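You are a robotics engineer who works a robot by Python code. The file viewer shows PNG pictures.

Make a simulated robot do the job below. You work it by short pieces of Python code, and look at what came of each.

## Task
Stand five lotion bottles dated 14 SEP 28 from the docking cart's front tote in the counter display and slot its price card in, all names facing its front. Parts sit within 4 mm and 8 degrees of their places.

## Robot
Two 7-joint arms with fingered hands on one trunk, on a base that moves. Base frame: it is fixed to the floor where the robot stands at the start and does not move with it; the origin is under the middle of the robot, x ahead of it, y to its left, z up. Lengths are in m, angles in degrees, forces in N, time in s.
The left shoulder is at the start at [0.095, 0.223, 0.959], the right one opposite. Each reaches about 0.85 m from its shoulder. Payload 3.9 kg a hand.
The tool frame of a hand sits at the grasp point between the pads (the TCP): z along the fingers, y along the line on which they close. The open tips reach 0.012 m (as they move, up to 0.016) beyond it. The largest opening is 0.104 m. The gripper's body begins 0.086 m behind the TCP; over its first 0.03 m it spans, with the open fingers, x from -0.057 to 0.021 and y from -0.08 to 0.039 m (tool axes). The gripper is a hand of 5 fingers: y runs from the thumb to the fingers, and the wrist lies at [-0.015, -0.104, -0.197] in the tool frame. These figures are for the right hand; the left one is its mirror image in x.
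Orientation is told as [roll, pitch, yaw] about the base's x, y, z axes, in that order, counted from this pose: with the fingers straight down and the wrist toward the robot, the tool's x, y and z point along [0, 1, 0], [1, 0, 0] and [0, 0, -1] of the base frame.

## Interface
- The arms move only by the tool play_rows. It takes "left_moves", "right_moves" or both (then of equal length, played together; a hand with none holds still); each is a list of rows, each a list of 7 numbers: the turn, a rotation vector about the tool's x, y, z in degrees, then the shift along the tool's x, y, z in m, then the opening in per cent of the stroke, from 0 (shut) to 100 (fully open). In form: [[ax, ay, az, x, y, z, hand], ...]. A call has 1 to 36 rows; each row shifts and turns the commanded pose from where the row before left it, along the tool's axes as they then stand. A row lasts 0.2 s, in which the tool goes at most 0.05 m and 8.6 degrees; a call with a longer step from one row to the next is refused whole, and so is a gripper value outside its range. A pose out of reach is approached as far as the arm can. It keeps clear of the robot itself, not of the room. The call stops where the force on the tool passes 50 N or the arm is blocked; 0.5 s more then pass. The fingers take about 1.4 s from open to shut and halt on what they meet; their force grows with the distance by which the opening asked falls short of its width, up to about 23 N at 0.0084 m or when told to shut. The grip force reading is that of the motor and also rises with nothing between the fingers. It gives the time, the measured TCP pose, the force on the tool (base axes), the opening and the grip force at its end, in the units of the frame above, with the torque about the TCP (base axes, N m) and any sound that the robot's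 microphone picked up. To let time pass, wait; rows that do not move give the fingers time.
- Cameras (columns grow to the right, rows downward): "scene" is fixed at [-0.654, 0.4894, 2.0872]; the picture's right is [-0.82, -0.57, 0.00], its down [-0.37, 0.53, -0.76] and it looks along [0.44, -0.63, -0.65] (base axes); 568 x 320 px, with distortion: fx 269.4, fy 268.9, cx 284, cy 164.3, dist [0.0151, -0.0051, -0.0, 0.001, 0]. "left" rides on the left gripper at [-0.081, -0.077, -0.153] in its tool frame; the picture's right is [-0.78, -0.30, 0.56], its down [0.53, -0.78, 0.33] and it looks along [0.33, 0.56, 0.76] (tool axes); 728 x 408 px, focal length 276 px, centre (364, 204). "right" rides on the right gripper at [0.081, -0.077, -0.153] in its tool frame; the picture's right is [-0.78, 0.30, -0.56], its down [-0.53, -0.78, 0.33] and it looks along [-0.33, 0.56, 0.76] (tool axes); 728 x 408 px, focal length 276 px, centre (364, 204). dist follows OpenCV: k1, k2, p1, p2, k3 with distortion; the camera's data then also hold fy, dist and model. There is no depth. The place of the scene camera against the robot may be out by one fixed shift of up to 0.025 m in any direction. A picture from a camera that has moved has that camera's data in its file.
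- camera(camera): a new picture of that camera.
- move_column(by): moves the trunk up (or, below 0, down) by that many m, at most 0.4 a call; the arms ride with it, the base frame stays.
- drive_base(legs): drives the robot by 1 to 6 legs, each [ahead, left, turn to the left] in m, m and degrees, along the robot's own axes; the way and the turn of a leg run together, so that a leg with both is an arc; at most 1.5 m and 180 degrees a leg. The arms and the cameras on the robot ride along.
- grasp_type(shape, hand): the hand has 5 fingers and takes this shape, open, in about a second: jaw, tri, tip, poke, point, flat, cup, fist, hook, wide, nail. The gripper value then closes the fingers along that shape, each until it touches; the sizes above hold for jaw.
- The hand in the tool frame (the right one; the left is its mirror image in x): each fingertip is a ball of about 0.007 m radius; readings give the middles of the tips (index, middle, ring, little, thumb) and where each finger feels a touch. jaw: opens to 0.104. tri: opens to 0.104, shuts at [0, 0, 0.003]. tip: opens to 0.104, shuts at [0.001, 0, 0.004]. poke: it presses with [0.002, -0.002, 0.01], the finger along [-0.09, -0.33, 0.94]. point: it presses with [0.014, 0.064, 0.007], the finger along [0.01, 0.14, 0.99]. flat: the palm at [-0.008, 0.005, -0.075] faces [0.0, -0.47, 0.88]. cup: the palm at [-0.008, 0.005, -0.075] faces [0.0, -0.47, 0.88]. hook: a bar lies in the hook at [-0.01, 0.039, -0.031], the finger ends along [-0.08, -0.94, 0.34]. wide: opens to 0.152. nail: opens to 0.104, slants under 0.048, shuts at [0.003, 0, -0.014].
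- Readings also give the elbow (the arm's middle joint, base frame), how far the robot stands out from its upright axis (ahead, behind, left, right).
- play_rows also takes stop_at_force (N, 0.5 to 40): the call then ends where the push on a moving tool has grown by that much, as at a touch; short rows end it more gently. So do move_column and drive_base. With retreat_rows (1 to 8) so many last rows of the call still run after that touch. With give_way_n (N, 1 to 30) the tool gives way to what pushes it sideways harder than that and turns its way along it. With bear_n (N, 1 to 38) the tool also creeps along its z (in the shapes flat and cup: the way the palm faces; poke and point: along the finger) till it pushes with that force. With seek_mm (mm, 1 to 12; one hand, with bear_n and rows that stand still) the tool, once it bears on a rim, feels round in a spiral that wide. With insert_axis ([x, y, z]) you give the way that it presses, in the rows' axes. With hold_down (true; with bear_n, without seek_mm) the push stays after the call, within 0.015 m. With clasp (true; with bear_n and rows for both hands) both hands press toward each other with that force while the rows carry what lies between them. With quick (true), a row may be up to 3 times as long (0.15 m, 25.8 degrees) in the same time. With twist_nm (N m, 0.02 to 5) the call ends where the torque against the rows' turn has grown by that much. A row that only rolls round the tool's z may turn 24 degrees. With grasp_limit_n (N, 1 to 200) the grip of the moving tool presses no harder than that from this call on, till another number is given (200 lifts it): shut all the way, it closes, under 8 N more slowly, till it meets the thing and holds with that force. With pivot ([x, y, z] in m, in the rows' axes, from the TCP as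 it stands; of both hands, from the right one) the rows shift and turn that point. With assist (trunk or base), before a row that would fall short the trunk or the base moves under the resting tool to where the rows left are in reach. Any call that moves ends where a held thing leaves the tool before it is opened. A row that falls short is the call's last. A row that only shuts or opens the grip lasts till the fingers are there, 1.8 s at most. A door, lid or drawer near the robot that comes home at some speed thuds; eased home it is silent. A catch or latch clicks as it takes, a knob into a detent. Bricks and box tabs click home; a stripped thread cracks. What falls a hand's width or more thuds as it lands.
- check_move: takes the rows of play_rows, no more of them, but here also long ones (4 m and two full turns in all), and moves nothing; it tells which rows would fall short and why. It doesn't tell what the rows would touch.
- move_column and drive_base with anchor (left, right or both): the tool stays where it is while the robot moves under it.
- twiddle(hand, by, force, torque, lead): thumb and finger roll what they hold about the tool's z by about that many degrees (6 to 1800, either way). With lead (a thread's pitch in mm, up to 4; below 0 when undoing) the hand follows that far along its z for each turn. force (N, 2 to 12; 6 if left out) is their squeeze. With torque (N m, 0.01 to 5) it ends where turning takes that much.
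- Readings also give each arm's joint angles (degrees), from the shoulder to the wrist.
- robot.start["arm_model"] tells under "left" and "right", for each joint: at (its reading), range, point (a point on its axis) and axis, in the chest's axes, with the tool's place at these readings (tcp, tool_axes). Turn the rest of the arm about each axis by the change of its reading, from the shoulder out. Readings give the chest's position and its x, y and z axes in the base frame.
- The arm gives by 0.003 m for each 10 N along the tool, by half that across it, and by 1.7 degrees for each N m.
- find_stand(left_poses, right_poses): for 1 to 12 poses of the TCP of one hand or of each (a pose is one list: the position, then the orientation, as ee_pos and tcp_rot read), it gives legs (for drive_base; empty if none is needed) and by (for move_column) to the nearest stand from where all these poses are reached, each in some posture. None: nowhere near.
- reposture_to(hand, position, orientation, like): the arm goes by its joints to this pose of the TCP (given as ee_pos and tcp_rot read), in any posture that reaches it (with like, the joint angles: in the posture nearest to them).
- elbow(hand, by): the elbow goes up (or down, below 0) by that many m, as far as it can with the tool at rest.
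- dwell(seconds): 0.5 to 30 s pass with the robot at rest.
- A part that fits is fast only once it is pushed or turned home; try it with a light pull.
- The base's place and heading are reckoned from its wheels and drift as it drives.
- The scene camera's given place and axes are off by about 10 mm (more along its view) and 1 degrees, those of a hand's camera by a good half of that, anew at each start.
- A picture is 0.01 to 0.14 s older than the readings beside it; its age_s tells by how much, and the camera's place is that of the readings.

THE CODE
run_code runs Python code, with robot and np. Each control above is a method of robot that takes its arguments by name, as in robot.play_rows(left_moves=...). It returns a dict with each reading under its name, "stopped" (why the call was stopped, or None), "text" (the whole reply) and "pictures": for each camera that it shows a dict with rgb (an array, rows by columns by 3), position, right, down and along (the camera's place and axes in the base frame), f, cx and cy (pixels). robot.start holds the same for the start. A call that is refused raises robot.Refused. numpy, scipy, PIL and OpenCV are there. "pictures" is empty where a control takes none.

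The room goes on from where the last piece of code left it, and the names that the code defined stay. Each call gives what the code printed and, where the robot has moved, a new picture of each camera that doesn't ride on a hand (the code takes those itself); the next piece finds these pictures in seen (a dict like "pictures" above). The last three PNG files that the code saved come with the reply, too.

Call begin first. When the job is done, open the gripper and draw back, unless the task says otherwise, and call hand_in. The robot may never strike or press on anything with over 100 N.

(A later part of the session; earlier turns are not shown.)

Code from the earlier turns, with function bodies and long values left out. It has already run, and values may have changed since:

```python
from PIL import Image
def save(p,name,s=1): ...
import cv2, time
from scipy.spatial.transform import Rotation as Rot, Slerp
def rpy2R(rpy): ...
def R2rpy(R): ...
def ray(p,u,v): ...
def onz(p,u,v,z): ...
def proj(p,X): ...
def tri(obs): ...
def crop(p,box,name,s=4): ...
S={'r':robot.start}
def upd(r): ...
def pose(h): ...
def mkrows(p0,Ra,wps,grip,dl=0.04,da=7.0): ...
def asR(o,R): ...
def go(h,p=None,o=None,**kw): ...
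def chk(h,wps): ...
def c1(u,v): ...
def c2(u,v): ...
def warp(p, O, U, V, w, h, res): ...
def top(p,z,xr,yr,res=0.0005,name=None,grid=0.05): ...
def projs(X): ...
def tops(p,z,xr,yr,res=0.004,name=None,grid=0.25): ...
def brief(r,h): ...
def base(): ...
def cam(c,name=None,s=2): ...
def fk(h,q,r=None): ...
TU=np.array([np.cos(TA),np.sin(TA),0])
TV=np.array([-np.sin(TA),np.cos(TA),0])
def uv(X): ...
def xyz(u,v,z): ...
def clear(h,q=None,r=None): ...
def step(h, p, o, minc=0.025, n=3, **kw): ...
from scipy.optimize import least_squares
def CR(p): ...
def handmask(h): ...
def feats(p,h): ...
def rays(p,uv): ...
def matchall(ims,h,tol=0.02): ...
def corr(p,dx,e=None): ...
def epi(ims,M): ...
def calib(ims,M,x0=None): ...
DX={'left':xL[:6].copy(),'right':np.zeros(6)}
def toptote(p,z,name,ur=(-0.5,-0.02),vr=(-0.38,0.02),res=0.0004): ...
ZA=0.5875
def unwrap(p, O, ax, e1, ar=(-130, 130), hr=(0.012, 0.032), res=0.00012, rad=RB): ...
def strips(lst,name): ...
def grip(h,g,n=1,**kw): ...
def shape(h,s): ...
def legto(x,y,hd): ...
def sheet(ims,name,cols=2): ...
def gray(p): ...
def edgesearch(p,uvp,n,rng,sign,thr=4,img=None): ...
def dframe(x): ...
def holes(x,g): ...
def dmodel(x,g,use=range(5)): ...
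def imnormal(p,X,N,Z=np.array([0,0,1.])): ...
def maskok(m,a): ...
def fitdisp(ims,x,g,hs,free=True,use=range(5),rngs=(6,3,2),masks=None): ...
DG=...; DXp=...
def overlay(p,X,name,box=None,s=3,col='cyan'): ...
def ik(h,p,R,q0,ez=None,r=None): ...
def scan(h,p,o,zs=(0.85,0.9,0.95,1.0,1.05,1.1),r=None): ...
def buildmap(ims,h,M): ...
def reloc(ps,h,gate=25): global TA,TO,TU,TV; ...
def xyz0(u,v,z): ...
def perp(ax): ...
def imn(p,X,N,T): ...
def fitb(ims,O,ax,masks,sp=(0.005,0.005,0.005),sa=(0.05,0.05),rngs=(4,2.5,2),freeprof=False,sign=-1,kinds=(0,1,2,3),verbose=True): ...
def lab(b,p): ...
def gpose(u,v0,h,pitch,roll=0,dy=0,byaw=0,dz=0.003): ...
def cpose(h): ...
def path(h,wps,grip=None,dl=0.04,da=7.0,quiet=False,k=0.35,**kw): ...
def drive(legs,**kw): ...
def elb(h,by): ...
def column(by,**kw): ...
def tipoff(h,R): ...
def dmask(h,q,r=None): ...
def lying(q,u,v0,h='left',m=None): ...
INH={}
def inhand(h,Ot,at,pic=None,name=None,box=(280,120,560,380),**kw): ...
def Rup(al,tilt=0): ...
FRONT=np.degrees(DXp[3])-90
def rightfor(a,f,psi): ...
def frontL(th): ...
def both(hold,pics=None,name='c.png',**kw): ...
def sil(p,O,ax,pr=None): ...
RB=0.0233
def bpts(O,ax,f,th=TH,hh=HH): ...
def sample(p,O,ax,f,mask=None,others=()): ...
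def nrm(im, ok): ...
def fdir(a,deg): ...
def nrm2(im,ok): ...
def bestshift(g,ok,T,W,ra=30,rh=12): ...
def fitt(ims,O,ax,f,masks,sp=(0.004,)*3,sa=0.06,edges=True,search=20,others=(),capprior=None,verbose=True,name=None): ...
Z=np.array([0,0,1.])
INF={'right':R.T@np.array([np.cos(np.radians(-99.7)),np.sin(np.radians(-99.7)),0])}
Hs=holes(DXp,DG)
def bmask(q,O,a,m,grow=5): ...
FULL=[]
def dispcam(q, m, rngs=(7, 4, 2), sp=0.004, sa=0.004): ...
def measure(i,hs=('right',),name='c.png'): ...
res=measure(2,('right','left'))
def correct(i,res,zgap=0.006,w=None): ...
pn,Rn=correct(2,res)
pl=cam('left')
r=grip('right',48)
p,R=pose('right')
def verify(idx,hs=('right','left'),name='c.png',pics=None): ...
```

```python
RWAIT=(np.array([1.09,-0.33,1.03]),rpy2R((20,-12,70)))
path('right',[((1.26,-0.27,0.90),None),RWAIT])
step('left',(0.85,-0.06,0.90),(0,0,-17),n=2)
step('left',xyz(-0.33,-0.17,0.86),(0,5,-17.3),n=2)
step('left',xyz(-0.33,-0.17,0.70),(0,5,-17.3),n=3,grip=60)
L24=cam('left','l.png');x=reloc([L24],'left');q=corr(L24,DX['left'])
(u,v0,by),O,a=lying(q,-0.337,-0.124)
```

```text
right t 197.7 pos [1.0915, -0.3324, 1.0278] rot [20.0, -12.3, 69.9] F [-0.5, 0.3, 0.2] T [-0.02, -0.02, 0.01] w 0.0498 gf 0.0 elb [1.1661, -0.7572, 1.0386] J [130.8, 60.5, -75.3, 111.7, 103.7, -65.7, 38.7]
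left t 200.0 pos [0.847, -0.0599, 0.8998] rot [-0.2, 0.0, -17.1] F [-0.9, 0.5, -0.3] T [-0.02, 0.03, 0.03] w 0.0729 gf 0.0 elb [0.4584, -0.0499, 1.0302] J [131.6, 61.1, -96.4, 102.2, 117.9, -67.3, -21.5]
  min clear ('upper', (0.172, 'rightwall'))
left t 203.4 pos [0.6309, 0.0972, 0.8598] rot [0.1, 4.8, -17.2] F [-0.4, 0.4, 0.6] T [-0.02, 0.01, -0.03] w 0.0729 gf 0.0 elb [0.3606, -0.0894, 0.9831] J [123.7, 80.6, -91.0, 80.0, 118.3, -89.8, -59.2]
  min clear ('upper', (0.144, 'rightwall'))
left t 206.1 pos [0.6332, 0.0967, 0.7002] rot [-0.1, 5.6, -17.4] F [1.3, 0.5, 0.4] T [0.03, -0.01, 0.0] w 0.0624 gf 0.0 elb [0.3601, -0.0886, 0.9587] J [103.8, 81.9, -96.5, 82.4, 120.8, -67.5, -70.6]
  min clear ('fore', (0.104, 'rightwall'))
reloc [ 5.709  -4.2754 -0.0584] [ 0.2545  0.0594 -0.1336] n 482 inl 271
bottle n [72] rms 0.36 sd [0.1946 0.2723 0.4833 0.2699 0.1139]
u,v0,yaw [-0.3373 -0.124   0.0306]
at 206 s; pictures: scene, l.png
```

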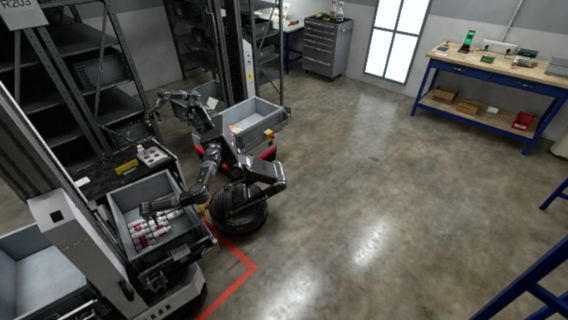

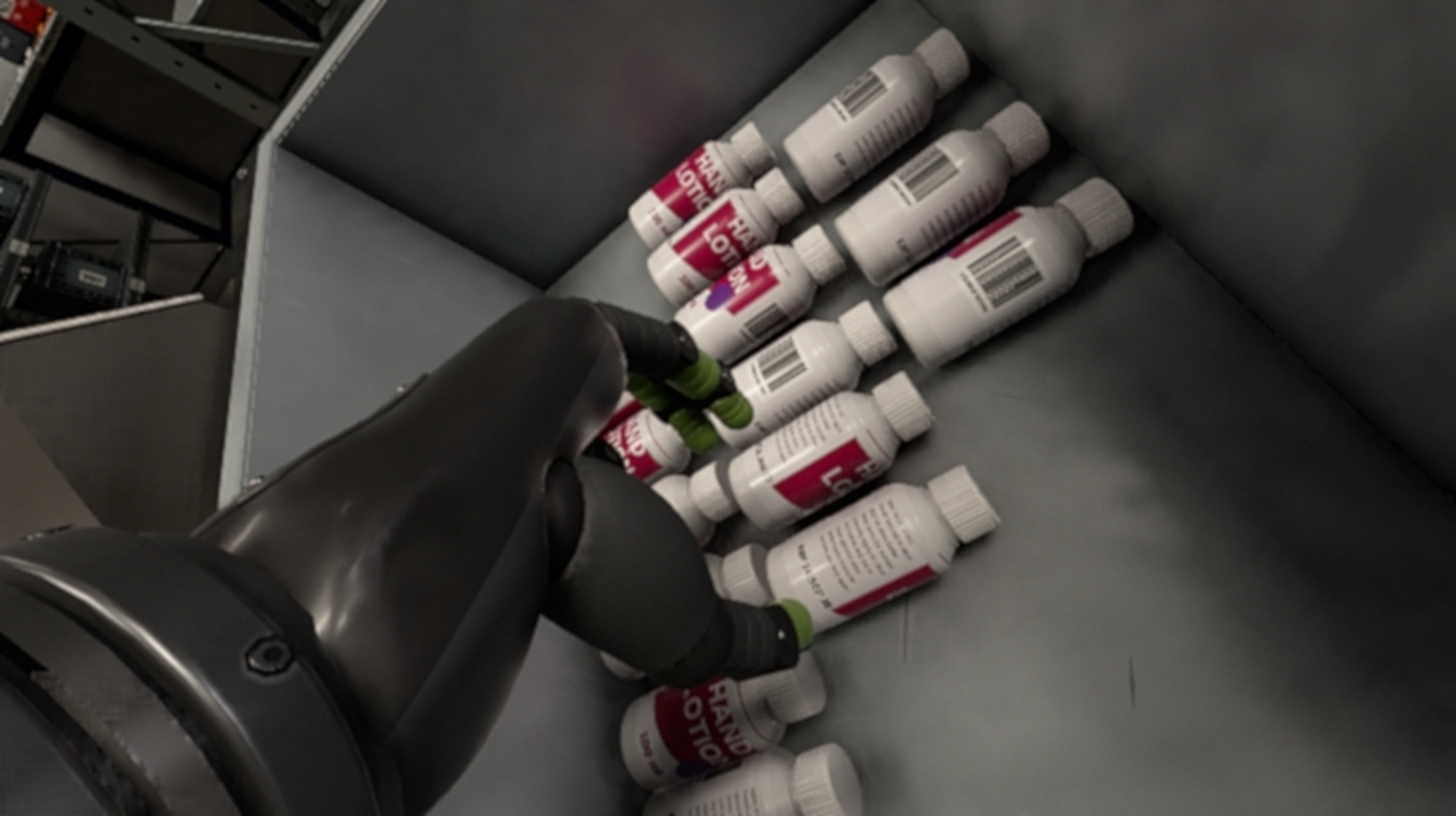

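```python
def roll(u,v0,du,pitch=8,rl=0,h=0.045,start=0.0105):
    Rr=gpose(0,0,0,pitch,rl)[1]
    grip('left',12);off=tipoff('left',Rr);s=-np.sign(du)*start
    pt=xyz(u+s,v0-h,ZA+np.sqrt(0.0305**2-s*s))-off
    step('left',pt+[0,0,0.012],Rr,n=1,minc=0.012)
    r=go('left',pt-[0,0,0.005],Rr,dl=0.002,stop_at_force=2);print('touch dz',r['left_ee_pos'][2]-pt[2])
    assert r['stopped'] and abs(r['left_ee_pos'][2]-pt[2])<0.005
    for k in (0.001,-0.001):
        p,R=pose('left');go('left',p+du*0.92*TU+[0,0,k],Rr,dl=0.002,bear_n=2)
    p,R=pose('left');go('left',p+[0,0,0.012],Rr,dl=0.002,quiet=True)
roll(u,v0,-0.024)
step('left',xyz(-0.345,-0.168,0.67),gpose(0,0,0,0)[1],n=1,grip=58)
L25=cam('left');x=reloc([L25],'left');q=corr(L25,DX['left'])
toptote(q,ZA,'t1.png',ur=(-0.46,-0.22),vr=(-0.28,-0.02),res=0.0003)
(u,v0,by),O,a=lying(q,-0.3615,-0.124)
```

```text
left t 208.6 pos [0.6221, 0.1002, 0.6339] rot [0.2, 7.9, -17.2] F [-0.1, -0.1, -0.1] T [0.02, 0.0, 0.01] w 0.0122 gf 0.1 elb [0.3678, -0.0787, 0.9513] J [102.8, 79.4, -106.6, 79.4, 123.4, -58.9, -76.5]
  min clear ('fore', (0.081, 'rightwall'))
left t 211.0 pos [0.6202, 0.099, 0.6228] rot [0.1, 8.1, -17.2] F [0.5, -0.2, 0.6] T [0.0, -0.01, -0.03] w 0.0127 gf 0.0 elb [0.37, -0.0829, 0.9465] J [101.0, 79.1, -106.5, 79.0, 124.1, -57.5, -77.6]
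   >> stopped in row 9 (left hand): the force on the tool changed by as much as was asked; the commanded pose now lies on the row's line, as far along as the tool got
touch dz 0.0007029403272998946
left t 213.8 pos [0.5998, 0.1041, 0.6247] rot [0.1, 8.0, -17.2] F [0.7, 0.9, 2.0] T [-0.02, -0.07, -0.02] w 0.0125 gf 0.1 elb [0.3626, -0.0873, 0.9473] J [100.3, 80.7, -105.6, 77.3, 125.2, -59.3, -80.7]
   >> left_touch: [[-0.0048, 0.0156, 0.0121], -, -, -, -]
left t 216.6 pos [0.5789, 0.1124, 0.6223] rot [-0.4, 7.8, -17.3] F [0.6, -0.5, 1.6] T [0.01, -0.01, 0.01] w 0.0121 gf 0.1 elb [0.3583, -0.089, 0.9458] J [98.9, 81.5, -104.9, 74.2, 127.0, -61.3, -84.6]
   >> left_touch: [-, [0.0131, 0.0168, 0.0083], -, -, -]
left t 219.2 pos [0.6163, 0.1054, 0.6699] rot [0.2, 0.2, -17.4] F [-0.1, -0.2, 0.9] T [0.01, -0.01, 0.01] w 0.0574 gf 0.1 elb [0.3535, -0.091, 0.9514] J [101.1, 83.0, -100.3, 77.4, 131.1, -64.0, -82.6]
  min clear ('fore2', (0.087, 'nearwall'))
reloc [ 4.6586 -3.4948 -0.7497] [ 0.1053 -0.078  -0.0889] n 311 inl 172
bottle n [67] rms 0.26 sd [0.1713 0.2314 0.4707 0.217  0.1139]
u,v0,yaw [-0.3613 -0.1242  0.2024]
at 219 s; pictures: scene, t1.png
```

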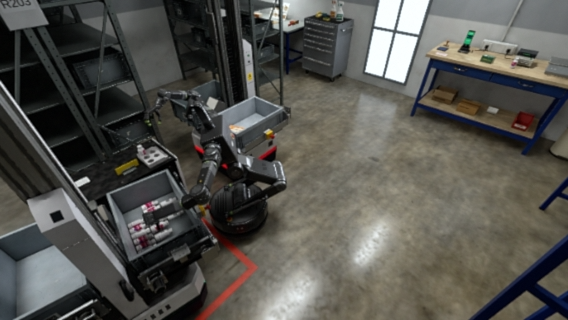

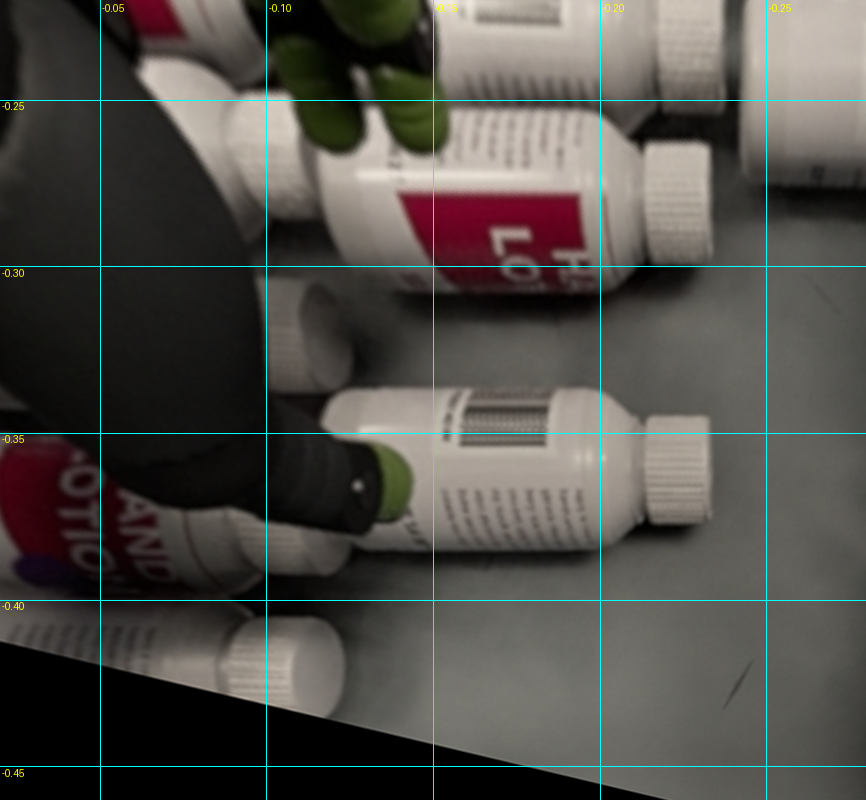

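```python
def pick(q,u,v0,by,O,a,fa,pitch,rl=0,h=0.042,dy=-0.002,g=57,lift=(0,-0.008),minc=0.012):
    O2,a2,f=fitt([q],O,a,fdir(a,fa),[dmask('left',q)],sp=(0.0005,)*3,sa=0.005,search=15,edges=False)
    pg,Rg=gpose(u,v0,h,pitch,rl,dy=dy,byaw=by)
    step('left',pg+[0,0,0.04],Rg,n=1,grip=g,minc=minc)
    r=go('left',pg,Rg,dl=0.005,stop_at_force=4);print(clear('left'));assert not r['stopped']
    go('left',pg-dy*Rg[:,1],Rg,quiet=True)
    r=grip('left',0,grasp_limit_n=12);brief(r,'left')
    p,R=pose('left');INF['left']=R.T@f;INH['left']=(R.T@(O-p),R.T@a);print(INH['left'],'front angle',np.degrees(np.arctan2(-INF['left'][1],-INF['left'][2]))%360)
    p,R=cpose('left');go('left',p+[0,0,0.055]+lift[0]*TU+lift[1]*TV,None,dl=0.01)
pick(q,u,v0,by,O,a,195,-3)
step('left',xyz(-0.35,-0.19,0.87),None,n=3,dl=0.025)
L26=cam('left','l.png')
```

```text
fitt dv mm [-0.2 -0.9 -0.3] deg [-0.   0.2  0.4] n [7395] rms 0.085
left t 220.1 pos [0.5973, 0.1114, 0.6322] rot [-0.1, -3.0, -16.7] F [-0.1, 0.0, -0.4] T [-0.01, 0.0, 0.0] w 0.06 gf 0.2 elb [0.3598, -0.0921, 0.9415] J [93.9, 81.4, -101.1, 70.3, 141.0, -62.2, -94.3]
  min clear ('fore2', (0.046, 'nearwall'))
left t 222.7 pos [0.5986, 0.1112, 0.5899] rot [-0.1, -3.1, -17.2] F [0.0, 0.3, -0.5] T [0.01, 0.0, -0.01] w 0.06 gf 0.1 elb [0.3723, -0.083, 0.9268] J [87.4, 77.6, -101.1, 65.3, 146.0, -59.7, -100.8]
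{'upper': (0.086, 'rightwall'), 'fore': (0.049, 'rightwall'), 'fore2': (0.031, 'nearwall'), 'wrist': (0.04, 'nearwall'), 'palm': (0.079, 'nearwall'), 'cam': (0.09, 'rightwall')}
left t 224.8 pos [0.5997, 0.1125, 0.5908] rot [-0.1, -3.1, -17.2] F [0.0, -0.2, 0.1] T [-0.02, 0.02, -0.01] w 0.0392 gf 11.8 elb [0.3728, -0.0776, 0.9278] J [87.4, 77.6, -101.0, 65.5, 145.9, -59.7, -100.7]
   >> left_mean force: [0.2, -0.19, -0.02]
   >> left_touch: [[-0.0087, 0.022, 0.004], [0.0095, 0.0212, 0.0039], -, -, [-0.0001, -0.0233, 0.0024]]
   >> right_mean force: [-0.11, 0.14, 0.04]
(array([0.0405, 0.0006, 0.003 ]), array([-1.    ,  0.0019,  0.0019])) front angle 192.30716999390367
left t 226.4 pos [0.5978, 0.1018, 0.6461] rot [-0.1, -3.1, -17.2] F [-0.3, 0.6, -1.2] T [0.01, 0.0, -0.03] w 0.0377 gf 11.9 elb [0.3485, -0.096, 0.9469] J [93.0, 83.6, -97.3, 74.0, 138.1, -63.0, -91.3]
   >> left_touch: [[-0.008, 0.0215, 0.0043], [0.0091, 0.0194, 0.0049], -, -, [-0.0007, -0.0245, 0.003]]
left t 230.2 pos [0.6024, 0.0867, 0.8713] rot [-0.1, -3.1, -17.2] F [-0.1, 0.1, -1.5] T [0.01, -0.03, -0.01] w 0.0382 gf 12.0 elb [0.333, -0.1046, 0.9706] J [109.8, 86.9, -73.9, 80.9, 124.0, -91.2, -62.3]
   >> left_touch: [[-0.0086, 0.0203, 0.0031], [0.0088, 0.0221, 0.0045], -, -, [0.0004, -0.024, 0.0028]]
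  min clear ('upper', (0.136, 'rightwall'))
at 230 s; pictures: scene, l.png
```

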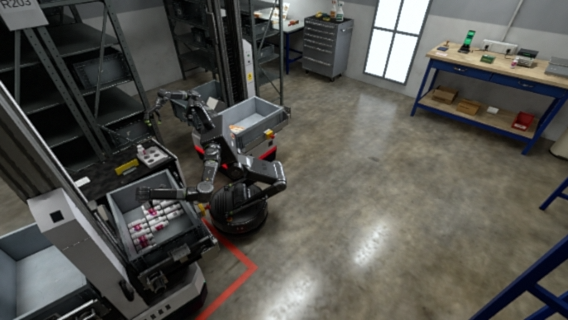

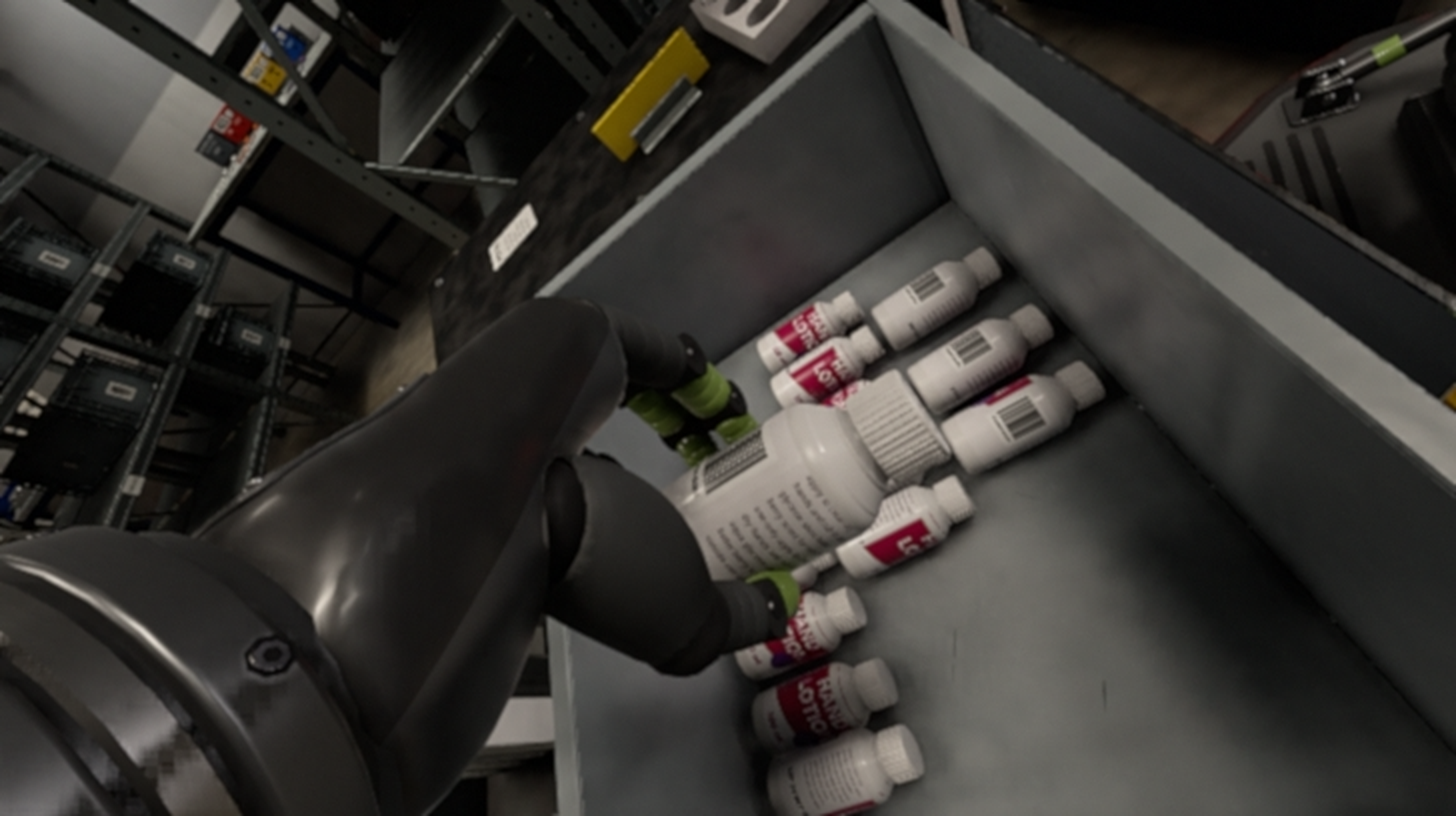

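```python
def touches(h):
    for l in S['r']['text'].split('\n'):
        if l.startswith(h+'_touch'): return eval(l.split(':',1)[1].replace('-,','None,').replace('-]','None]'))
    return [None]*5
def present(psi,al=-45,ti=35,Hp=(0.99,-0.22,0.92)):
    Hp=np.array(Hp);RH=Rup(al,ti);a=RH@INH['left'][1];cap=Hp+RH@(INH['left'][0]+0.1*INH['left'][1])
    RR=rightfor(a,RH@INF['left'],psi);print('right rpy',R2rpy(RR))
    r=go('right',cap+0.10*a,RR,grip=50);assert 'out of reach' not in r['text'] and not r['stopped']
    step('left',(0.72,-0.02,0.92),None,n=1,dl=0.03)
    step('left',Hp,RH,n=3,dl=0.03,da=6)
def takecap(psi):
    O,a,qs=both('left',sp=(0.003,)*3,sa=(0.03,0.03));f=pose('left')[1]@INF['left']
    go('right',O+0.135*a,rightfor(a,f,psi),dl=0.02,grip=48,quiet=True)
    O,a,qs=both('left',sp=(0.002,)*3,sa=(0.02,0.02));RR=rightfor(a,f,psi)
    r=go('right',O+0.1020*a,RR,dl=0.006,stop_at_force=4);assert not r['stopped']
    p,R=pose('right');print('cap in right',R.T@(O+0.102*a-p))
    grip('right',0,grasp_limit_n=14);r=grip('right',0,n=3,grasp_limit_n=18);brief(r,'right')
    p,R=pose('right');INH['right']=(R.T@(O-p),R.T@a);INF['right']=R.T@f
    crop(cam('left'),(320,80,620,340),'l.png',3)
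present(45);takecap(45)
```

```text
right rpy [ 17.2207 -31.0769 104.2039]
right t 231.8 pos [1.0564, -0.2855, 1.0489] rot [17.0, -31.3, 104.1] F [0.7, -1.2, 0.5] T [0.03, -0.03, -0.01] w 0.0517 gf 0.0 elb [1.1808, -0.7119, 1.0024] J [115.9, 54.5, -66.4, 101.2, 128.8, -53.4, -9.0]
   >> left_touch: [[-0.0094, 0.0205, 0.0043], [0.0091, 0.0209, 0.0041], -, -, [0.0009, -0.0235, 0.0035]]
left t 233.5 pos [0.7233, -0.0201, 0.9189] rot [0.0, -3.1, -17.3] F [-0.1, -0.2, -0.5] T [0.01, -0.03, -0.01] w 0.038 gf 12.2 elb [0.3627, -0.0834, 0.977] J [114.4, 79.6, -70.9, 103.3, 120.7, -82.0, -33.2]
   >> left_touch: [[-0.0097, 0.0206, 0.0037], [0.0087, 0.0212, 0.0041], -, -, [0.0003, -0.0237, 0.003]]
  min clear ('upper', (0.139, 'rightwall'))
left t 238.9 pos [0.9896, -0.2196, 0.9178] rot [-54.4, 0.0, 45.1] F [-0.6, -0.3, -1.2] T [-0.01, -0.01, 0.02] w 0.0381 gf 11.8 elb [0.5286, -0.0352, 0.9837] J [112.0, 50.1, -83.2, 126.6, 59.8, -44.7, 111.4]
   >> left_touch: [[-0.0095, 0.0208, 0.0039], [0.0088, 0.0191, 0.0044], -, -, [-0.0001, -0.0237, 0.0037]]
  min clear ('palm', (0.122, 'farwall'))
bottle n [22, 80] rms 0.42 sd [0.2029 0.2372 0.1689 0.2729 0.3226]
in left (array([ 0.0413, -0.0013, -0.0006]), array([-0.9994,  0.0163,  0.0311])) world [ 0.9713 -0.2032  0.8845] [ 0.4415 -0.417   0.7945]
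bottle n [33, 47] rms 0.44 sd [0.2113 0.2165 0.1837 0.2433 0.3928]
in left (array([ 0.0407, -0.0031, -0.0006]), array([-0.999 ,  0.0173,  0.042 ])) world [ 0.9702 -0.2045  0.8846] [ 0.4459 -0.4229  0.7889]
right t 241.9 pos [1.0166, -0.2479, 0.9652] rot [19.7, -33.3, 103.3] F [0.6, 0.7, -0.3] T [-0.02, 0.01, -0.01] w 0.0506 gf 0.0 elb [1.1855, -0.6953, 0.9661] J [106.1, 52.1, -70.4, 109.5, 121.0, -38.7, -8.0]
   >> left_touch: [[-0.0089, 0.021, 0.0045], [0.0086, 0.0204, 0.0042], -, -, [-0.0002, -0.024, 0.0023]]
cap in right [0.0007 0.0003 0.0006]
right t 244.6 pos [1.0167, -0.2478, 0.9647] rot [19.7, -33.2, 103.3] F [-1.0, -0.9, -0.1] T [0.02, 0.01, -0.02] w 0.0241 gf 18.0 elb [1.1855, -0.6953, 0.9661] J [106.0, 52.1, -70.4, 109.5, 121.0, -38.7, -8.0]
   >> left_mean force: [0.04, 0.58, -1.13]
   >> left_touch: [[-0.0098, 0.0207, 0.0044], [0.0091, 0.0199, 0.0039], -, -, [0.0004, -0.0242, 0.0029]]
   >> right_mean force: [-0.35, -0.23, 0.41]
   >> right_touch: [[0.0071, 0.0155, 0.0041], [-0.0069, 0.0153, 0.0037], -, -, [-0.0003, -0.0142, 0.0028]]
at 245 s; pictures: scene, c.png, l.png
```

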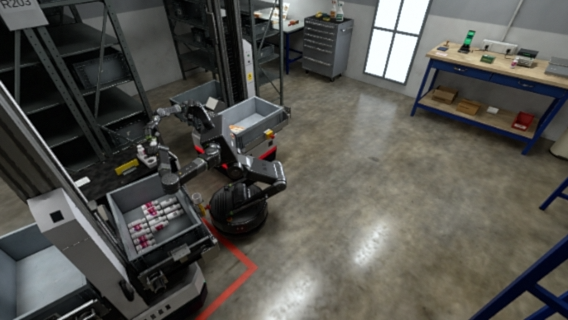

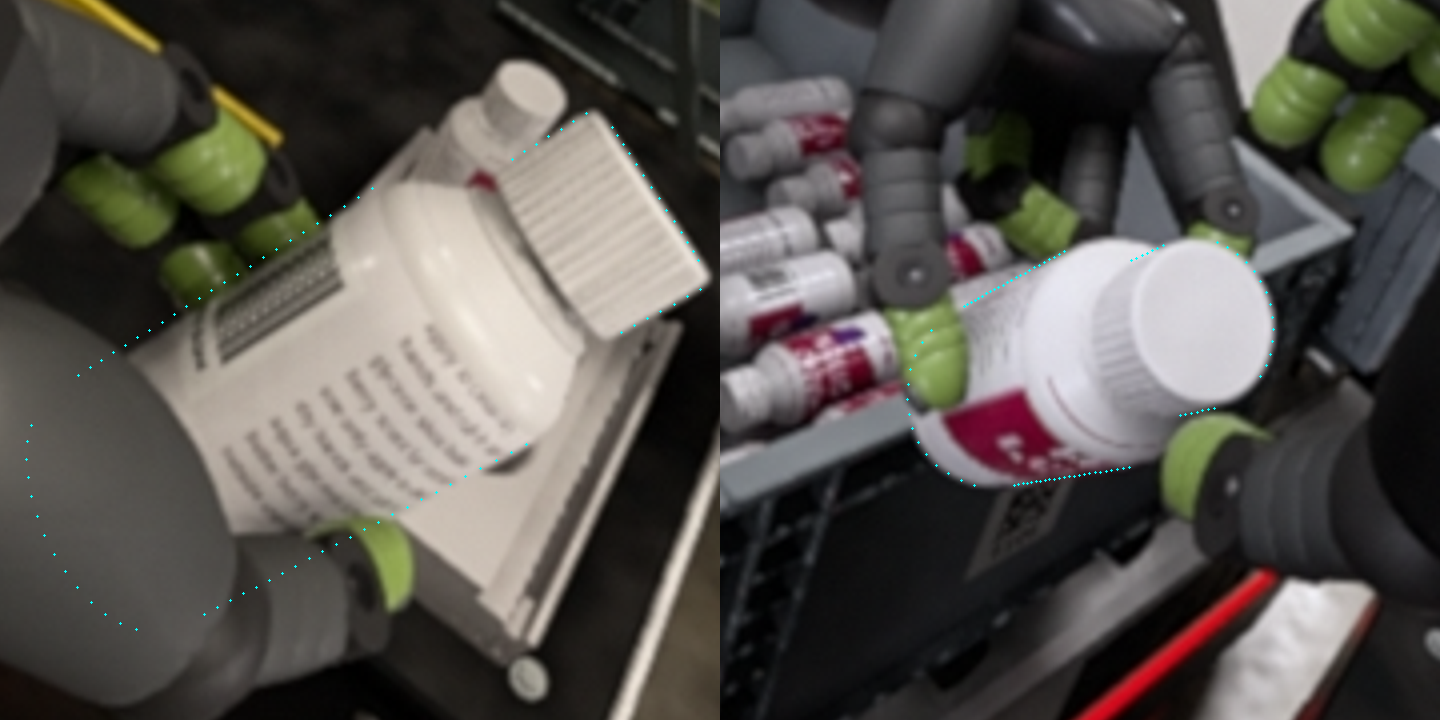

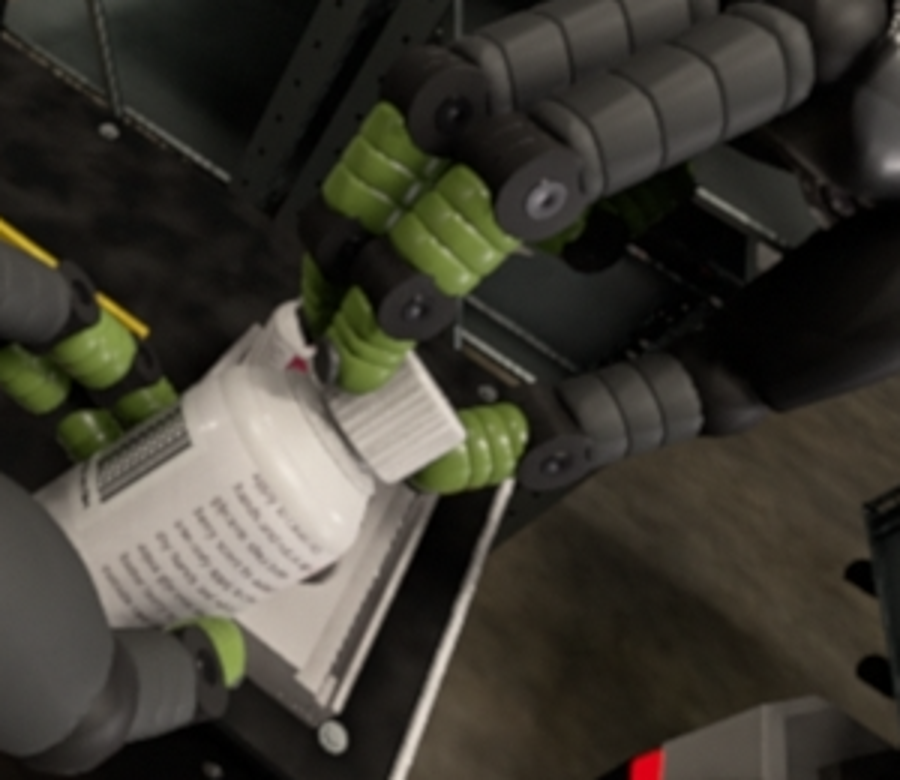

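```python
def release_and_carry(i,psi):
    assert all(touches('right')[k] is not None for k in (0,1,4))
    grip('left',70);p,R=cpose('left');go('left',p-0.06*R[:,2],None,dl=0.015,quiet=True)
    p,R=cpose('left');go('left',p-0.04*R[:,2]+[-0.02,0.04,0],None,dl=0.03,quiet=True)
    go('right',(1.12,-0.40,0.93),(0,0,psi),dl=0.03,da=6)
    step('left',(1.02,-0.16,0.86),(0,-20,-10),n=2)
    q=corr(cam('right'),DX['right']);p,R=pose('right')
    O,a,f=fitt([q],p+R@np.array([0,0,0.104]),-R[:,2],R@INF['right'],[dmask('right',q)],sp=(0.003,)*3,sa=0.04,search=12,capprior=(p+R@np.array([-0.001,0.0005,0.004]),0.002),name='c0.png')
    INH['right']=(R.T@(O-p),R.T@a);INF['right']=R.T@f;err=np.degrees(np.arctan2(f[1],f[0]))-FRONT;print(INH['right'],'name err',err)
    Rt=Rot.from_rotvec([0,0,np.radians(-err)]).as_matrix()@R;off=Rt@INH['right'][0]
    pt=Hs[i]+[0,0,0.017]-off
    path('right',[((pt[0],pt[1],0.925),Rt)],dl=0.025,quiet=True);go('right',pt,Rt,dl=0.015)
release_and_carry(1,45)
res=measure(1,('right','left'))
```

```text
right t 252.4 pos [1.1218, -0.401, 0.9294] rot [-0.2, 0.0, 44.6] F [-0.3, -0.9, 0.3] T [0.02, -0.01, 0.02] w 0.0228 gf 17.8 elb [1.1625, -0.7599, 1.0523] J [136.1, 60.6, -87.9, 126.3, 83.9, -88.8, 66.0]
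   >> right_touch: [[0.0067, 0.0138, 0.0035], [-0.0063, 0.0149, 0.004], -, -, [-0.0008, -0.014, 0.0035]]
left t 256.6 pos [1.0212, -0.1591, 0.8637] rot [0.2, -19.9, -10.0] F [0.1, -0.5, -0.3] T [0.0, -0.03, -0.04] w 0.075 gf 0.1 elb [0.5682, -0.0361, 0.9879] J [112.5, 43.3, -87.7, 107.6, 82.6, -38.6, 15.2]
   >> right_touch: [[0.0074, 0.014, 0.0026], [-0.0068, 0.0155, 0.0032], -, -, [-0.0003, -0.0145, 0.0026]]
  min clear ('palm', (0.109, 'farwall'))
  fitt dv mm [ 0.9  3.4 -0. ] deg [-0.3 -0.6  3.5] n [5127] rms 0.091
(array([0.0017, 0.0024, 0.104 ]), array([ 0.0023,  0.0108, -0.9999])) name err 3.2927556358358174
right t 260.8 pos [1.2197, -0.2401, 0.8348] rot [-0.6, 0.1, 41.4] F [0.2, -0.1, -0.1] T [0.02, -0.03, 0.01] w 0.023 gf 17.7 elb [1.1745, -0.6245, 1.0236] J [122.9, 38.4, -97.7, 92.9, 69.4, -72.4, 62.2]
   >> right_touch: [[0.0071, 0.015, 0.0038], [-0.0059, 0.0151, 0.0032], -, -, [-0.0007, -0.0155, 0.0029]]
  dispcam mm [-0.1 -2.3 -0.3] deg [0.21 0.14 0.17] n 210 rms 0.36
  fitt dv mm [ 0.7  1.7 -0.9] deg [0.2 0.8 1.7] n [5064] rms 0.158
right bottom-hole mm [ 1.7 -1.  15.8] tilt [-0.1  0.1] name err 1.8
  dispcam mm [ 1.3  1.1 -2.2] deg [ 0.1  -0.1   0.19] n 247 rms 0.47
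  fitt dv mm [0.2 0.1 0.2] deg [ 0.5  0.  -0.2] n [9570] rms 0.060
left bottom-hole mm [ 2.4 -0.9 15.9] tilt [-0.7  0.1] name err 1.6
at 261 s; pictures: scene, c0.png, c.png
```

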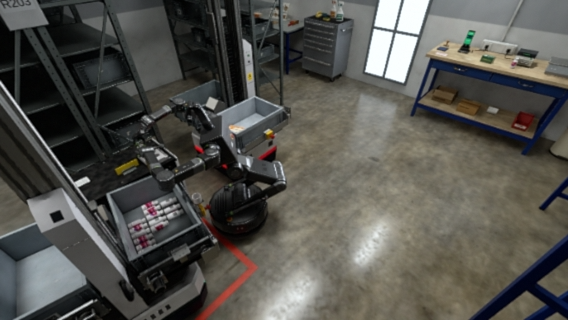

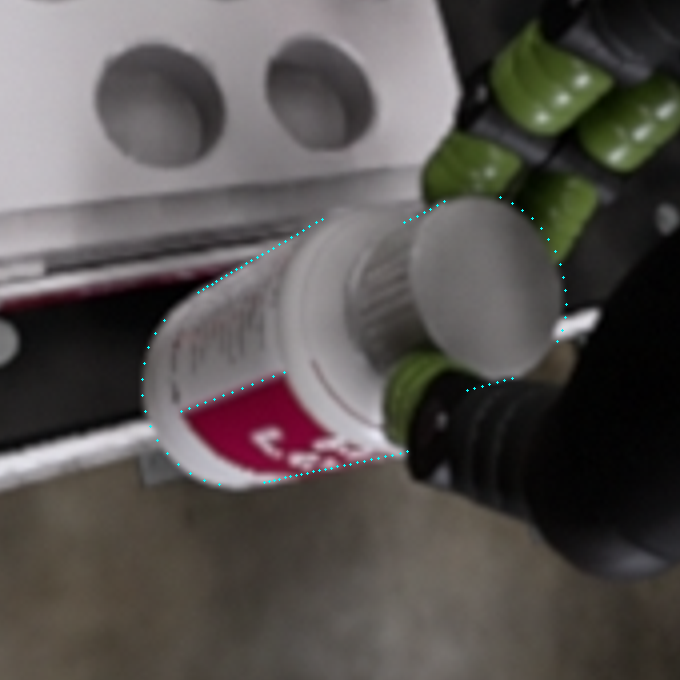

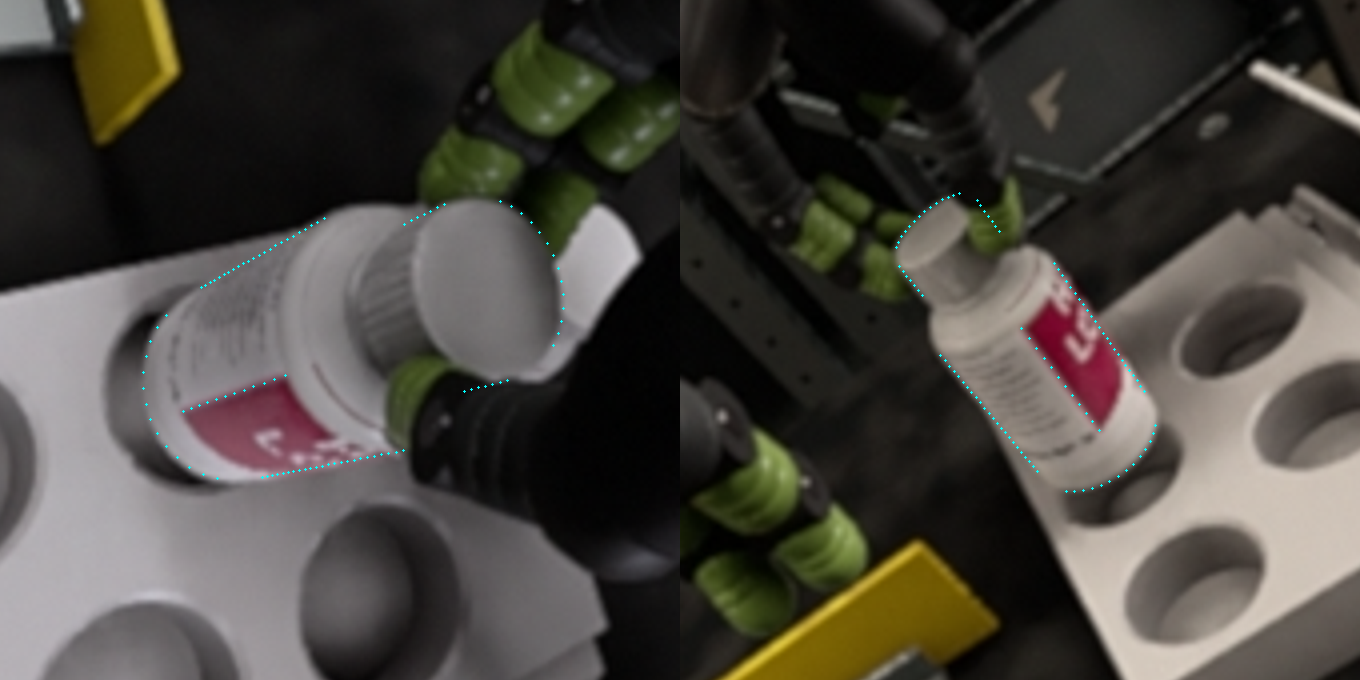

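```python
def insert(i,res,op=46):
    pn,Rn=correct(i,res)
    go('right',pn,Rn,dl=0.005,k=0,quiet=True)
    r=go('right',pn-[0,0,0.045],Rn,dl=0.003,stop_at_force=4)
    sank=pn[2]-0.006-r['right_ee_pos'][2];print('sank',sank);assert 0.0255<sank<0.033
    grip('right',33);r=grip('right',op);brief(r,'right')
    p,R=pose('right');go('right',p+[0,0,0.05],None,dl=0.01)
    FULL.append(i);return verify([i])
qs_=insert(1,res)
```

```text
right t 265.4 pos [1.2171, -0.2368, 0.7922] rot [0.1, 0.1, 39.8] F [0.4, -0.1, 1.9] T [0.02, -0.06, -0.02] w 0.023 gf 18.4 elb [1.18, -0.618, 1.0021] J [118.1, 38.5, -98.7, 94.3, 64.2, -70.4, 67.4]
   >> right_touch: [[0.0081, 0.0137, 0.0031], [-0.006, 0.0152, 0.003], -, -, [-0.0008, -0.0139, 0.003]]
   >> stopped in row 14 (right hand): the force on the tool changed by as much as was asked; the commanded pose now lies on the row's line, as far along as the tool got
sank 0.026597377030015523
right t 267.7 pos [1.2167, -0.238, 0.7923] rot [0.1, 0.1, 39.8] F [1.2, -0.3, -0.7] T [-0.03, 0.01, 0.01] w 0.0474 gf 0.0 elb [1.18, -0.618, 1.0021] J [118.2, 38.5, -98.7, 94.6, 64.1, -70.5, 67.6]
   >> left_mean force: [0.13, 0.12, -0.17]
   >> right_mean force: [0.14, 0.08, 0.03]
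right t 269.1 pos [1.2169, -0.2354, 0.8386] rot [0.1, 0.1, 39.8] F [0.6, 0.3, 0.8] T [0.0, 0.04, 0.02] w 0.0474 gf 0.1 elb [1.1742, -0.6177, 1.0232] J [121.7, 37.8, -95.4, 92.5, 68.5, -74.7, 63.7]
  dispcam mm [-0.9 -0.8  0.7] deg [0.2  0.09 0.09] n 188 rms 0.34
  dispcam mm [ 1.3  1.5 -1.9] deg [ 0.05 -0.05  0.17] n 208 rms 0.51
  fitt dv mm [0.2 0.7 1.8] deg [ 0.1 -0.1  0.5] n [2455, 6824] rms 0.097
hole 1 bottom mm [  0.3   0.6 -27.7] tilt [-0.1  0.1] name err 0.5
at 269 s; pictures: scene, c.png
```

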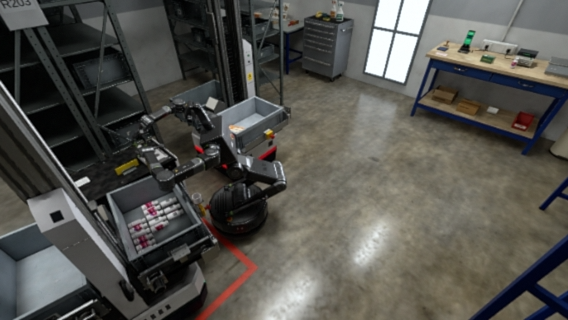

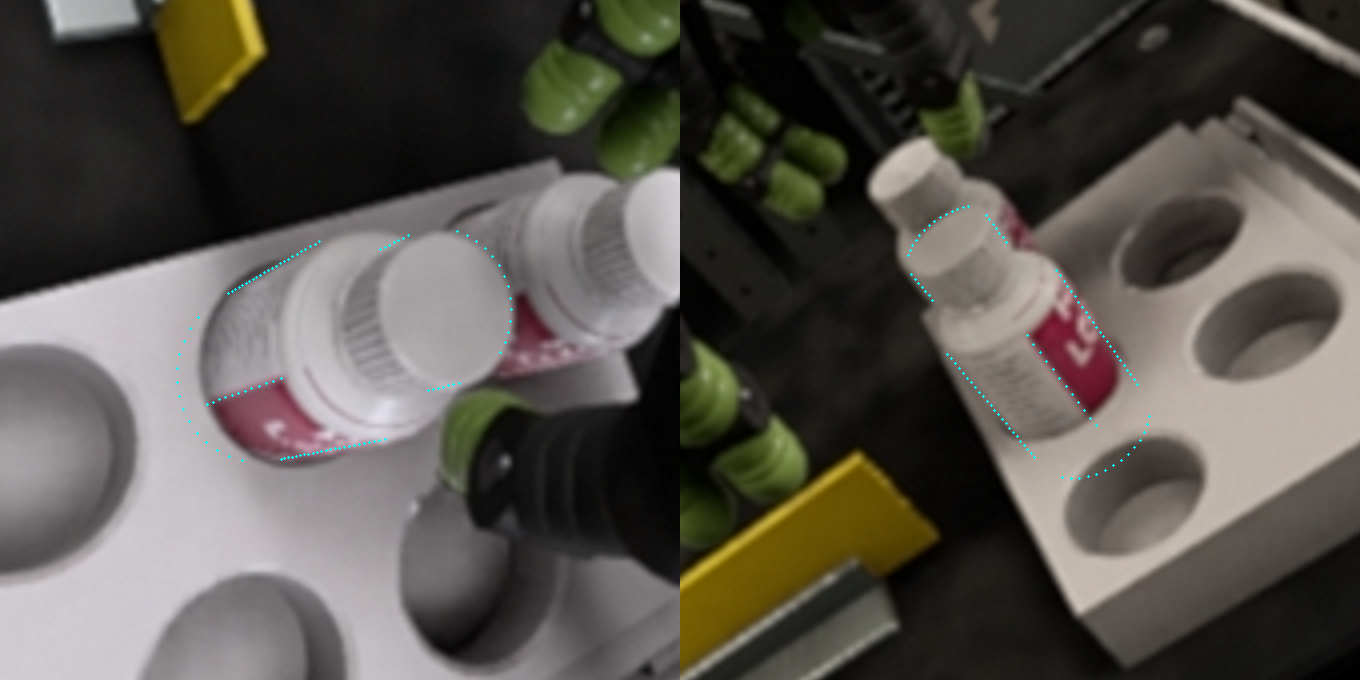

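```python
path('right',[(pose('right')[0]+[0,0,0.06],None),RWAIT],quiet=True)
step('left',(0.86,-0.05,0.90),(0,0,-17),n=2)
pg,Rg=gpose(-0.109,-0.2447,0.033,0,-13);print(R2rpy(Rg),uv(pg+Rg@np.array([-0.081,-0.077,-0.153])))
scan('left',pg,Rg,zs=(0.9,0.95,1.0))
step('left',xyz(-0.11,-0.265,0.84),Rg,n=1)
step('left',xyz(-0.11,-0.265,0.70),Rg,n=3,grip=58)
L27=cam('left','l.png');x=reloc([L27],'left');q=corr(L27,DX['left'])
(u,v0,by),O,a=lying(q,-0.109,-0.2447)
```

```text
left t 274.6 pos [0.8603, -0.0484, 0.9005] rot [-0.2, 0.0, -17.1] F [-0.2, 0.1, 0.4] T [-0.02, -0.01, 0.0] w 0.075 gf 0.2 elb [0.4816, -0.0421, 1.0064] J [122.5, 58.5, -83.5, 98.3, 113.6, -72.8, -20.3]
  min clear ('upper', (0.151, 'rightwall'))
[-13.       0.     -17.2947] [-0.186  -0.3215  0.7577]
0.9 err 0.0 [ 90.  62. -98.  95. 117. -44. -45.] [ 0.455 -0.047  0.9  ] {'upper': 0.055, 'fore': 0.039, 'fore2': 0.044, 'wrist': 0.087, 'palm': 0.074, 'cam': 0.016}
0.95 err 0.0 [ 110.   58. -126.   95.  135.  -34.  -56.] [ 0.481 -0.036  0.95 ] {'upper': 0.105, 'fore': 0.076, 'fore2': 0.07, 'wrist': 0.087, 'palm': 0.074, 'cam': 0.016}
1.0 err 0.0 [ 122.   50. -147.   95.  161.  -28.  -75.] [ 0.518 -0.033  0.994] {'upper': 0.14, 'fore': 0.108, 'fore2': 0.082, 'wrist': 0.087, 'palm': 0.074, 'cam': 0.016}
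left t 275.5 pos [0.8112, -0.0563, 0.8409] rot [-12.8, 0.0, -17.1] F [-0.6, 0.4, 0.8] T [0.04, 0.0, -0.01] w 0.075 gf 0.1 elb [0.441, -0.0476, 0.9799] J [112.0, 65.9, -84.3, 99.3, 121.4, -72.2, -26.3]
  min clear ('upper', (0.134, 'rightwall'))
left t 278.1 pos [0.8111, -0.0581, 0.6992] rot [-12.9, 0.0, -17.2] F [0.1, 0.4, -0.1] T [0.01, 0.02, -0.02] w 0.0589 gf 0.1 elb [0.4395, -0.0516, 0.9354] J [97.4, 65.9, -90.4, 99.6, 116.5, -56.3, -35.9]
  min clear ('cam', (0.07, 'rightwall'))
reloc [ 3.7973 -3.9083 -1.4074] [0.1269 0.0261 0.0139] n 92 inl 35
bottle n [69] rms 0.34 sd [0.1745 0.2659 0.4845 0.2641 0.1139]
u,v0,yaw [-0.1095 -0.2449 -0.3112]
at 278 s; pictures: scene, l.png
```

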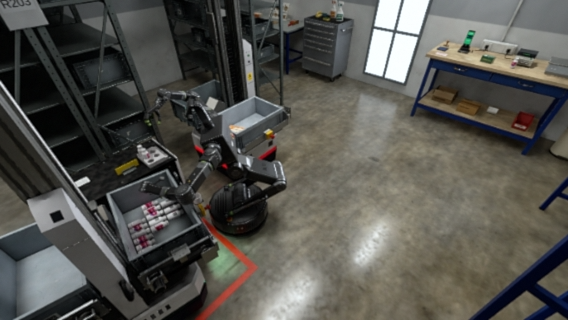

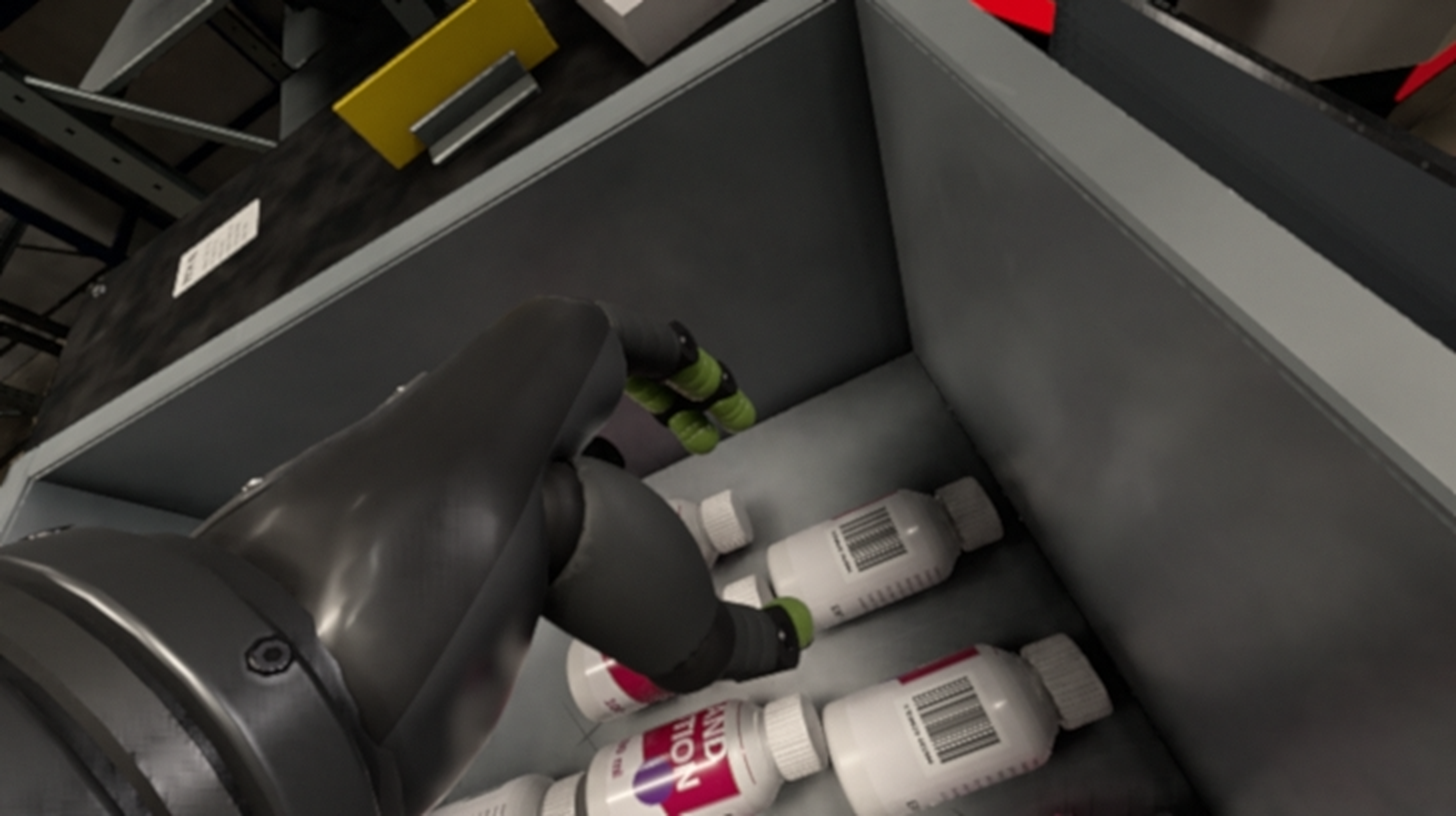

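```python
elb('left',0.04)
q=corr(cam('left'),DX['left']);(u,v0,by),O,a=lying(q,u,v0)
pick(q,u,v0,by,O,a,225,2,rl=-17,h=0.035,dy=0.003,g=55,lift=(0.003,0.0))
p,R=cpose('left');step('left',p+[0,0,0.22]+0.02*TV,None,n=3,dl=0.025,minc=0.012)
L28=cam('left','l.png')
```

```text
left t 279.4 pos [0.8111, -0.058, 0.6991] rot [-12.9, 0.0, -17.2] F [0.6, -0.3, 0.1] T [0.03, 0.01, -0.03] w 0.0589 gf 0.1 elb [0.4455, -0.0468, 0.978] J [115.2, 64.2, -113.8, 99.5, 126.2, -49.1, -41.5]
{'upper': (0.132, 'rightwall'), 'fore': (0.122, 'rightwall'), 'fore2': (0.123, 'rightwall'), 'wrist': (0.11, 'rightwall'), 'palm': (0.085, 'rightwall'), 'cam': (0.072, 'rightwall')}
bottle n [69] rms 0.34 sd [0.1739 0.2653 0.4843 0.2597 0.1139]
u,v0,yaw [-0.1095 -0.2446 -0.3316]
  fitt dv mm [ 0.9 -0.4  0. ] deg [0.1 0.1 2.3] n [9328] rms 0.100
left t 280.6 pos [0.811, -0.0746, 0.6329] rot [-17.2, 1.8, -17.7] F [-0.5, -0.7, -0.2] T [-0.02, -0.01, -0.03] w 0.0569 gf 0.1 elb [0.4716, -0.0407, 0.9531] J [106.9, 60.0, -115.5, 95.3, 128.9, -45.0, -46.0]
  min clear ('cam', (0.028, 'rightwall'))
left t 282.9 pos [0.8087, -0.0737, 0.5922] rot [-17.1, 1.8, -17.7] F [-0.6, -0.4, 0.9] T [0.05, 0.02, 0.03] w 0.0569 gf 0.0 elb [0.4789, -0.0412, 0.9342] J [100.4, 58.3, -114.0, 91.6, 129.6, -42.5, -50.5]
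{'upper': (0.088, 'rightwall'), 'fore': (0.067, 'rightwall'), 'fore2': (0.068, 'rightwall'), 'wrist': (0.094, 'rightwall'), 'palm': (0.076, 'rightwall'), 'cam': (0.025, 'rightwall')}
left t 285.1 pos [0.8042, -0.072, 0.5909] rot [-16.9, 2.3, -17.7] F [0.2, 0.0, 0.5] T [0.03, 0.01, 0.03] w 0.0388 gf 12.0 elb [0.4821, -0.0373, 0.9349] J [101.3, 58.1, -115.7, 91.4, 130.3, -42.0, -51.2]
   >> left_mean force: [-0.01, 0.18, 0.04]
   >> left_touch: [[-0.0078, 0.0215, 0.0039], [0.0077, 0.022, 0.0047], -, -, [0.0004, -0.0226, 0.0027]]
   >> right_mean force: [-0.04, 0.0, 0.15]
(array([ 0.0344,  0.0021, -0.007 ]), array([-0.9568,  0.0017,  0.2906])) front angle 230.90237371407147
left t 286.9 pos [0.8067, -0.0726, 0.647] rot [-16.8, 2.3, -17.7] F [0.3, 0.3, -0.8] T [0.01, 0.02, -0.01] w 0.0386 gf 12.0 elb [0.4679, -0.0437, 0.9561] J [107.8, 61.1, -114.2, 96.6, 127.2, -46.8, -43.8]
   >> left_touch: [[-0.0081, 0.0211, 0.004], [0.009, 0.0207, 0.0038], -, -, [0.0001, -0.0227, 0.0033]]
left t 290.5 pos [0.813, -0.0527, 0.8676] rot [-16.9, 2.3, -17.7] F [0.2, -1.1, -1.2] T [0.01, -0.01, -0.01] w 0.038 gf 12.0 elb [0.4555, -0.0514, 1.0347] J [133.1, 61.5, -108.2, 93.6, 134.0, -72.3, -30.3]
   >> left_touch: [[-0.0086, 0.0222, 0.0038], [0.0083, 0.0212, 0.0038], -, -, [0.0002, -0.0228, 0.0026]]
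  min clear ('palm', (0.156, 'farwall'))
at 290 s; pictures: scene, l.png
```

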